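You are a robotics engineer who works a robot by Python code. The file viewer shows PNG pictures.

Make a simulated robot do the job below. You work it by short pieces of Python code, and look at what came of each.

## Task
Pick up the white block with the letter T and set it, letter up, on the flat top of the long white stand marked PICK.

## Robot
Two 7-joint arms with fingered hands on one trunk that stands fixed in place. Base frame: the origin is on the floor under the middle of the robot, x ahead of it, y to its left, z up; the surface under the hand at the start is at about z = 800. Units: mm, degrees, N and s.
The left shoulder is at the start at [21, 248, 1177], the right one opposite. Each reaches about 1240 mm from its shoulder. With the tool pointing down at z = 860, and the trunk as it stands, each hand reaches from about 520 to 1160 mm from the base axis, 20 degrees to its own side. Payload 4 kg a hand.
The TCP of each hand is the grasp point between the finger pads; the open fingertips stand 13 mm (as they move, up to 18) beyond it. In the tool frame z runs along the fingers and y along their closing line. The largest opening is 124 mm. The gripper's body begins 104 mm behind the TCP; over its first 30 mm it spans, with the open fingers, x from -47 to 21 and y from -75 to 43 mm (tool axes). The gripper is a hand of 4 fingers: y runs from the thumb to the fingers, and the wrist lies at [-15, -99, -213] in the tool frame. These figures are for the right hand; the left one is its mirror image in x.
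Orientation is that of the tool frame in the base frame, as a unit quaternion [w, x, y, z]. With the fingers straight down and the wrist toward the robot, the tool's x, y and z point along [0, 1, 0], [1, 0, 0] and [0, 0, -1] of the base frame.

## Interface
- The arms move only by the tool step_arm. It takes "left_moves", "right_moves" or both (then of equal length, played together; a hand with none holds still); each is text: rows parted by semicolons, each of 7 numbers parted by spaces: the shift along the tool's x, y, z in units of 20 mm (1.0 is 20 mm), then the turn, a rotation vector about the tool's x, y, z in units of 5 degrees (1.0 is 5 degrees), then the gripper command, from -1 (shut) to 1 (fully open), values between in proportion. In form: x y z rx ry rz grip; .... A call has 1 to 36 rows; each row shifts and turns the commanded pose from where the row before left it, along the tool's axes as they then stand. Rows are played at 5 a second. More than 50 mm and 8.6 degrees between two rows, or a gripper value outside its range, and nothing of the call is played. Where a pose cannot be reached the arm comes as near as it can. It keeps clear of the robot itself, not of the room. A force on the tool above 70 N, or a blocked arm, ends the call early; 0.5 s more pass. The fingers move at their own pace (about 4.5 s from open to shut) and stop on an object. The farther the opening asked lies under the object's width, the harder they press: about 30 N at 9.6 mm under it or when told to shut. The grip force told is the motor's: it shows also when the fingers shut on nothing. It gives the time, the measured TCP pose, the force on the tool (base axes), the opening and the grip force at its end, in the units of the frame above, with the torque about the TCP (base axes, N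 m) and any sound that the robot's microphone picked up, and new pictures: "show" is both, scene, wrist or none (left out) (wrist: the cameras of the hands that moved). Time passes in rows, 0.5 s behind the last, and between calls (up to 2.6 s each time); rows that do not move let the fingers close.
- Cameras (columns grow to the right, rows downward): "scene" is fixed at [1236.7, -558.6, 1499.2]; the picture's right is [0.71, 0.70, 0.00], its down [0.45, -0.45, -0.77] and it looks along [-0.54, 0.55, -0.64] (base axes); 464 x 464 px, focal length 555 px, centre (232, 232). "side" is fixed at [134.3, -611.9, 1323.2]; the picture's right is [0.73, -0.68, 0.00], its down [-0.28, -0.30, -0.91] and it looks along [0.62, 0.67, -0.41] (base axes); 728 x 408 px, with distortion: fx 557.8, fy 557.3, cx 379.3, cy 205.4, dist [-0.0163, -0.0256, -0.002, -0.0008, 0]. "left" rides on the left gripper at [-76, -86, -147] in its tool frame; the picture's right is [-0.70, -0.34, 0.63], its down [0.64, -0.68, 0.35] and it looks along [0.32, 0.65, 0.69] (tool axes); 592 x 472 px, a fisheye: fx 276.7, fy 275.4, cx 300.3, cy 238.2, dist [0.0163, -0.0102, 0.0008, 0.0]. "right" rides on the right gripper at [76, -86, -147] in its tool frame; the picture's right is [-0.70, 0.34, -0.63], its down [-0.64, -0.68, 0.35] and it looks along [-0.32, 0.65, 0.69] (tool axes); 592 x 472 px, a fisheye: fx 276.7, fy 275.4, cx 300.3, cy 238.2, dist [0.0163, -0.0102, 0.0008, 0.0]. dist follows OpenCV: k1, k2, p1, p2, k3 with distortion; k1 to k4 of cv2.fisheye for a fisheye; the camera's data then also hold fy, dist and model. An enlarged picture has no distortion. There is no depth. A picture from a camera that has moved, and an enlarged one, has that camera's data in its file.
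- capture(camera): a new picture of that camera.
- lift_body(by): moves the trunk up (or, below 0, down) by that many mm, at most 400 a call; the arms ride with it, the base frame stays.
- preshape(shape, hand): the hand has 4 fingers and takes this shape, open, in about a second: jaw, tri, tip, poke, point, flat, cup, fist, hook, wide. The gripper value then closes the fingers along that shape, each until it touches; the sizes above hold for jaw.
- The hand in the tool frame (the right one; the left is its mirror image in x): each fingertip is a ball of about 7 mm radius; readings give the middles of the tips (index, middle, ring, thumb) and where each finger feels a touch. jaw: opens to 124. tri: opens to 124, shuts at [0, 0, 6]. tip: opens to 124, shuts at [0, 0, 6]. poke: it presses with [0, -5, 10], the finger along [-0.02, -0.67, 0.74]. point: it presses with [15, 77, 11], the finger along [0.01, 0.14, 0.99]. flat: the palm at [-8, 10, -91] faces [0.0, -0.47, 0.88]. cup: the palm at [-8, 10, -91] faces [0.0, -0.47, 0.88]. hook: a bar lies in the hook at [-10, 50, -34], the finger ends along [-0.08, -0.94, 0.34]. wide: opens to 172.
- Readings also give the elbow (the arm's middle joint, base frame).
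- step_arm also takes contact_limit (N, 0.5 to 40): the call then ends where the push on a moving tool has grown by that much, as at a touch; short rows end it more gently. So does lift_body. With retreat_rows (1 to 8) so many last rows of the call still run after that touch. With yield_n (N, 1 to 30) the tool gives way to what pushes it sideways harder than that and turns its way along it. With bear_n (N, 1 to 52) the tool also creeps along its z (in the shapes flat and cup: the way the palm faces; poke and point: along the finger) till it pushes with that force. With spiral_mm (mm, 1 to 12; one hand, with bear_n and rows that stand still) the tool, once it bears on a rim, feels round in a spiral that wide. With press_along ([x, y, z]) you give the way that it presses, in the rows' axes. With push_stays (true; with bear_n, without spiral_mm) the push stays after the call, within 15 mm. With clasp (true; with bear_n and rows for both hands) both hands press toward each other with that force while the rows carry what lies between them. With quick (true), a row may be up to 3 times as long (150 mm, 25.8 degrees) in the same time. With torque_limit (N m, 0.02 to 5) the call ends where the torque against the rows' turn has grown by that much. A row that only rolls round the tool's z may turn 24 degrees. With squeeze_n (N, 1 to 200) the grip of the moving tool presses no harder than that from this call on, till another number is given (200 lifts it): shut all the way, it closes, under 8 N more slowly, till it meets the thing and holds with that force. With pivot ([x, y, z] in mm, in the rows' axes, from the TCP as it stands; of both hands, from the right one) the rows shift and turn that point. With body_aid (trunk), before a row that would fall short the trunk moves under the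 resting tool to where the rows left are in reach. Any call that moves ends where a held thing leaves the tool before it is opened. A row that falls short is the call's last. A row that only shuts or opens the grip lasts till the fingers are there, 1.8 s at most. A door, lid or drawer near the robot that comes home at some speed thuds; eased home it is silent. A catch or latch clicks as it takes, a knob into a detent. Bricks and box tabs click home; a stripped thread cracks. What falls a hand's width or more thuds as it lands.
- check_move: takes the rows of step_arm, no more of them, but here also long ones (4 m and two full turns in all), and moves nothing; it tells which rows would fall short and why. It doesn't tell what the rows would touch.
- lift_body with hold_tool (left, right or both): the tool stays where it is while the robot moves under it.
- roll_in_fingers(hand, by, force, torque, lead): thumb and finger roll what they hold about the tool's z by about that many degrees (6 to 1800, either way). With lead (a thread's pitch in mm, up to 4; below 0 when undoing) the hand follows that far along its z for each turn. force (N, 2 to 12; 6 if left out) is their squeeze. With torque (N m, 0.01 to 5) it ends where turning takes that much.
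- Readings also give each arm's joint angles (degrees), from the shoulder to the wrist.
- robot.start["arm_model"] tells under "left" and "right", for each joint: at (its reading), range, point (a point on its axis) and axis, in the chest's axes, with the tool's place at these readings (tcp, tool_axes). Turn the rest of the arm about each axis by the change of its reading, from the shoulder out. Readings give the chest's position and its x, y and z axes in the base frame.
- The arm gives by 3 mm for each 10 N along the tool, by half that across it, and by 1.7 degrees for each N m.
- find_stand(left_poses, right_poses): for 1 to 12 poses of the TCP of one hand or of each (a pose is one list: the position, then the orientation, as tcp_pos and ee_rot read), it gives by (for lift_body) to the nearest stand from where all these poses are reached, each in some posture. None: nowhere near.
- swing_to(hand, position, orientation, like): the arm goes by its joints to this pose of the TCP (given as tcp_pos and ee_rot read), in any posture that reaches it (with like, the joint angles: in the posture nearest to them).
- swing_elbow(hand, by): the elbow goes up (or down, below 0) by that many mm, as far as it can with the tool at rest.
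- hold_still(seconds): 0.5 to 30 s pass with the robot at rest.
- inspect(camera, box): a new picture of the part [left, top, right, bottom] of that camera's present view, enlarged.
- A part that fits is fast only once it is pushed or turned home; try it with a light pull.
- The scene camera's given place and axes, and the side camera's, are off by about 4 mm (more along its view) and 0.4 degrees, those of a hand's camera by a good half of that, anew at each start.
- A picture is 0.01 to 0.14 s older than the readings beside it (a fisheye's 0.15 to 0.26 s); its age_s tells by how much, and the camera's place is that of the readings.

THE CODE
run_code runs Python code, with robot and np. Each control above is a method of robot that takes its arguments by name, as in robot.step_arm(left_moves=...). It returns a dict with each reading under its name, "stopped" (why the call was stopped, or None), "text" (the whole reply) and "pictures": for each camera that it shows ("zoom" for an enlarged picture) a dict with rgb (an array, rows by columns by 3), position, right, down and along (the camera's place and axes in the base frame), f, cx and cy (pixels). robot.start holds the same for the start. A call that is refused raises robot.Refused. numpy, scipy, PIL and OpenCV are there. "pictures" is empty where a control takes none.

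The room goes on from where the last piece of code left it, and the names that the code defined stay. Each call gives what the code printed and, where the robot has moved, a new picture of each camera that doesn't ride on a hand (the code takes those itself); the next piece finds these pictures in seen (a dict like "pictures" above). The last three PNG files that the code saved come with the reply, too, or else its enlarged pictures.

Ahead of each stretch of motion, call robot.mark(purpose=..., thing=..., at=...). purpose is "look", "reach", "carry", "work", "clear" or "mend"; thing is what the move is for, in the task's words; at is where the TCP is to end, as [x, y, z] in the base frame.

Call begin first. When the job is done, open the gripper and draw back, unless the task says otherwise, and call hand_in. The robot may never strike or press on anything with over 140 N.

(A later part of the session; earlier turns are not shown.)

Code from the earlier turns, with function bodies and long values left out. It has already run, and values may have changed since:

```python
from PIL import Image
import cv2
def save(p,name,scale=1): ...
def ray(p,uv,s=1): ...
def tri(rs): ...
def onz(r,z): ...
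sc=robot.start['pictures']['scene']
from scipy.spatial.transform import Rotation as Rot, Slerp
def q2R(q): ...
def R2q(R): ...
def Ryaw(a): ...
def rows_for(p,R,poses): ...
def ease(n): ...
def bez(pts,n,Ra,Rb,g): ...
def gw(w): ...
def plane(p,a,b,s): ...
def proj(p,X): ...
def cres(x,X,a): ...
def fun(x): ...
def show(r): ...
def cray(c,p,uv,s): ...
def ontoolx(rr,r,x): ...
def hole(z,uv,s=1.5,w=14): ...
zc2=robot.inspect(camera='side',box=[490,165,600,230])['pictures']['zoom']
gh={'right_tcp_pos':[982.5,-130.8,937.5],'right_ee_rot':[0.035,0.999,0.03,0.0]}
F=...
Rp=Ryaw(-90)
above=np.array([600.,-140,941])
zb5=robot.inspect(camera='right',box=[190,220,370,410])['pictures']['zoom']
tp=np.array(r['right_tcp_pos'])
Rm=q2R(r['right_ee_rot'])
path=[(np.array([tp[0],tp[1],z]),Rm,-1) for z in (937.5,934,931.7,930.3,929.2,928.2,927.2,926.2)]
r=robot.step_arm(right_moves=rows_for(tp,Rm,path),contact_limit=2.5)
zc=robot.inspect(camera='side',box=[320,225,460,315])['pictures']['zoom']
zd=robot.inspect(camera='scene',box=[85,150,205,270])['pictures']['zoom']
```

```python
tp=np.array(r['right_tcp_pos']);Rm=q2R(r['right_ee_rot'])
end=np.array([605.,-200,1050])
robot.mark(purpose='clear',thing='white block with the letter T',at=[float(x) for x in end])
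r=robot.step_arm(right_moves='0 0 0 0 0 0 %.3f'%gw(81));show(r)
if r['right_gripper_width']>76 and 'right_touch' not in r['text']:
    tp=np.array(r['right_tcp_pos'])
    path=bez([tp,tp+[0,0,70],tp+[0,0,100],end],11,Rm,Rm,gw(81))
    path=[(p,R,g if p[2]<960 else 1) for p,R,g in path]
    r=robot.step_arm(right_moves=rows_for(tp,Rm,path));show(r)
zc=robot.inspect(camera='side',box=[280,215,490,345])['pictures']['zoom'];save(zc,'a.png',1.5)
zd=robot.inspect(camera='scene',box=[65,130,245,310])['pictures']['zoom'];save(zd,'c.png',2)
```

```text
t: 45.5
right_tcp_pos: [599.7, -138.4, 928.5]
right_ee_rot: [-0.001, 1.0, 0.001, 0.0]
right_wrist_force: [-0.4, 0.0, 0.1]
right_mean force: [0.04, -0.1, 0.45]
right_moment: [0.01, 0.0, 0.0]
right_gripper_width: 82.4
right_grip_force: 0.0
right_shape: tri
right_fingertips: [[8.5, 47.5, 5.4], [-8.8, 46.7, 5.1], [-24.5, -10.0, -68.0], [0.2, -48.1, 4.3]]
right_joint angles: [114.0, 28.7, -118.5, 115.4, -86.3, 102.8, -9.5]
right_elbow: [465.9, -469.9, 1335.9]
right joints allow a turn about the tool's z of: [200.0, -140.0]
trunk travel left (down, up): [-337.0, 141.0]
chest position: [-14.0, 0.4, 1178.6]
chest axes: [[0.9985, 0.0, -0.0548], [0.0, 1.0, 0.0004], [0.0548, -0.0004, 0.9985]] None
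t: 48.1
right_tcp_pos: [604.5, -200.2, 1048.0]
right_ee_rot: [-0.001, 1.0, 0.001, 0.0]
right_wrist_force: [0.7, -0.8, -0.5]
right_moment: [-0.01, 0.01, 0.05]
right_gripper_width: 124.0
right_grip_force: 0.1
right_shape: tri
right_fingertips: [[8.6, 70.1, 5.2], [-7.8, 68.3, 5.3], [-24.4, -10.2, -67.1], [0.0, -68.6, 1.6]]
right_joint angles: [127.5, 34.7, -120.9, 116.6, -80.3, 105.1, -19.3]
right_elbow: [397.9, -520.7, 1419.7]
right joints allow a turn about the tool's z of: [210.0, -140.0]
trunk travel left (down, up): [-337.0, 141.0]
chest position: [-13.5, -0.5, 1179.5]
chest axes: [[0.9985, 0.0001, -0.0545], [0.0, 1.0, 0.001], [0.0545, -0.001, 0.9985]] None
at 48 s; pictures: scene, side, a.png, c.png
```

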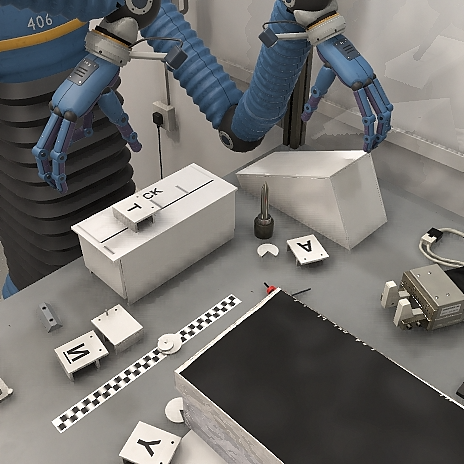

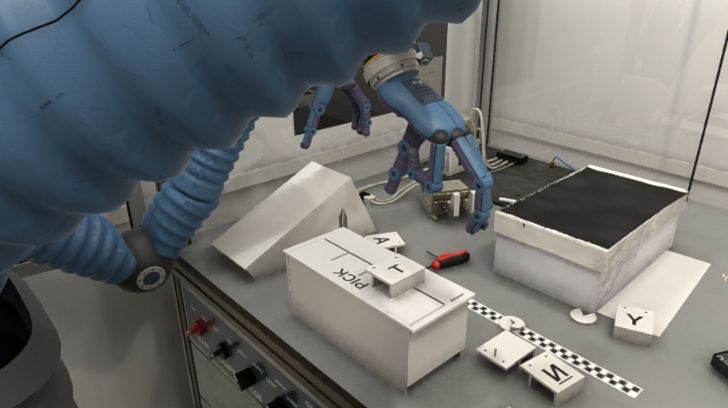

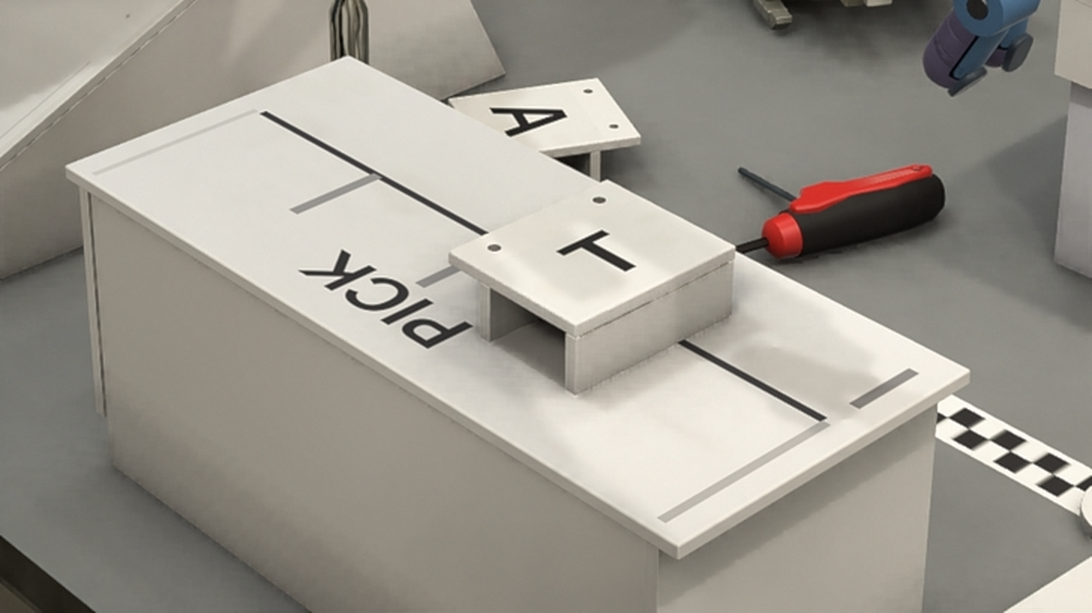

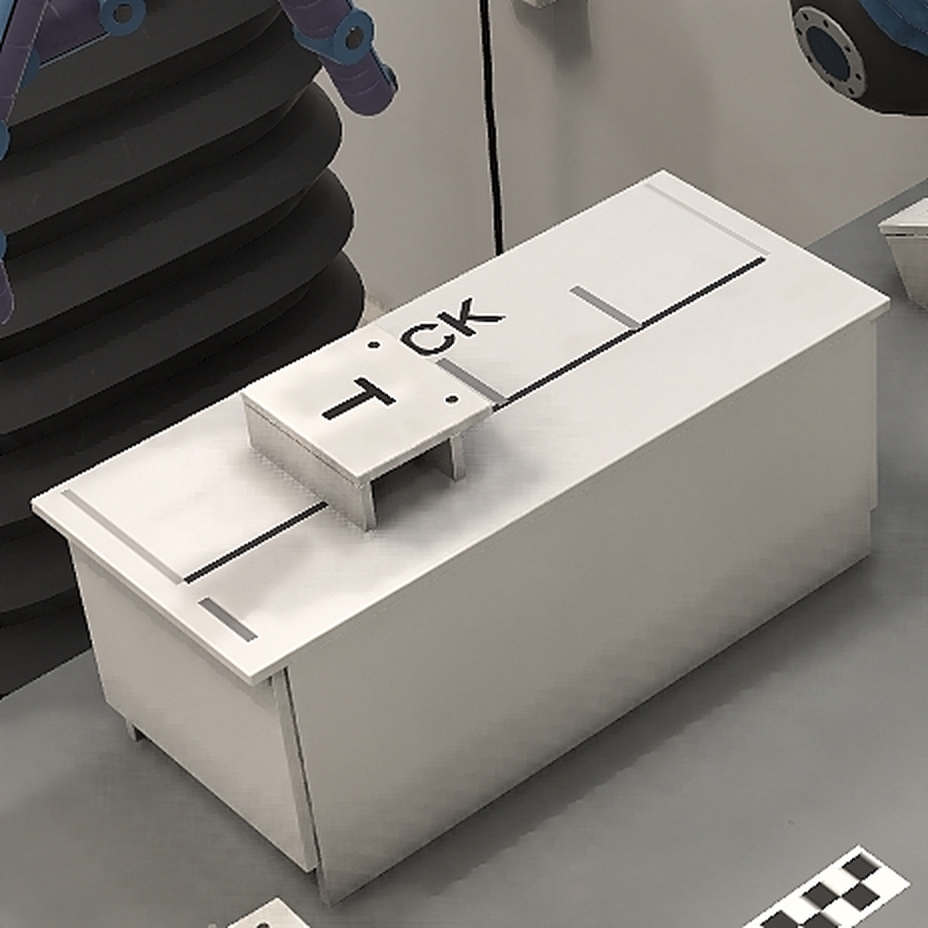

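```python
for k,a,b in [('BL',(577,325),(243,391)),('BR',(735,249),(358,475)),('TR',(603,180),(494,404)),('footBR',(732,315),(368,530))]:
    print(k,tri([cray(1,zc,a,1.5),cray(0,zd,b,2)]))
now=robot.capture(camera='scene')['pictures']['scene']
A=cv2.cvtColor(np.asarray(sc['rgb']).astype(np.uint8),cv2.COLOR_RGB2GRAY);Bn=cv2.cvtColor(np.asarray(now['rgb']).astype(np.uint8),cv2.COLOR_RGB2GRAY)
pts={'boxNL':(279,291),'boxNR':(179,371),'boxfar':(440,392),'stand':(113,260),'A':(307,248),'N':(78,352),'Y':(150,447),'disc':(174,410),'pointer':(264,222),'wedge':(350,247)}
p=np.float32(list(pts.values())).reshape(-1,1,2);q,st,_=cv2.calcOpticalFlowPyrLK(A,Bn,p,None,winSize=(17,17),maxLevel=1)
for k,d in zip(pts,(q-p)[:,0]): print(k,d)
Image.fromarray(np.hstack([sc['rgb'],now['rgb']]).astype(np.uint8)).resize((1392,696)).save('a.png')
```

```text
BL (array([ 569.1, -171. ,  936.6]), [0.2, 0.2])
BR (array([ 631.4, -172.3,  936.8]), [0.3, 0.3])
TR (array([ 632.3, -117.7,  936.5]), [0.4, 0.4])
footBR (array([ 631.7, -171.8,  914.2]), [0.3, 0.3])
boxNL [-0.4  0.9]
boxNR [-0.9  1.3]
boxfar [-0.   1.4]
stand [-0.1  0.1]
A [-0.  0.]
N [ 0. -0.]
Y [ 0.1 -0.1]
disc [-0. -0.]
pointer [ 0. -0.]
wedge [ 0. -0.]
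at 48 s; pictures: a.png
```

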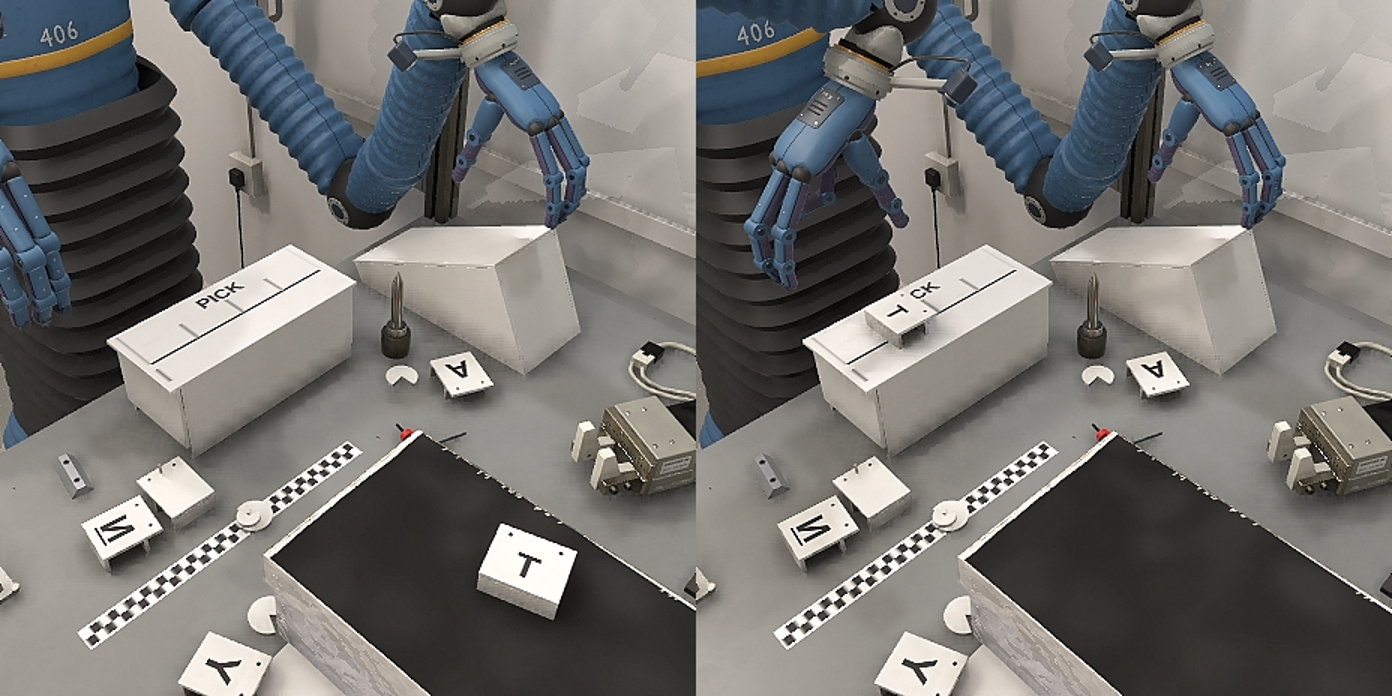

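Request:
hand_in()

```text
Handed in.
```

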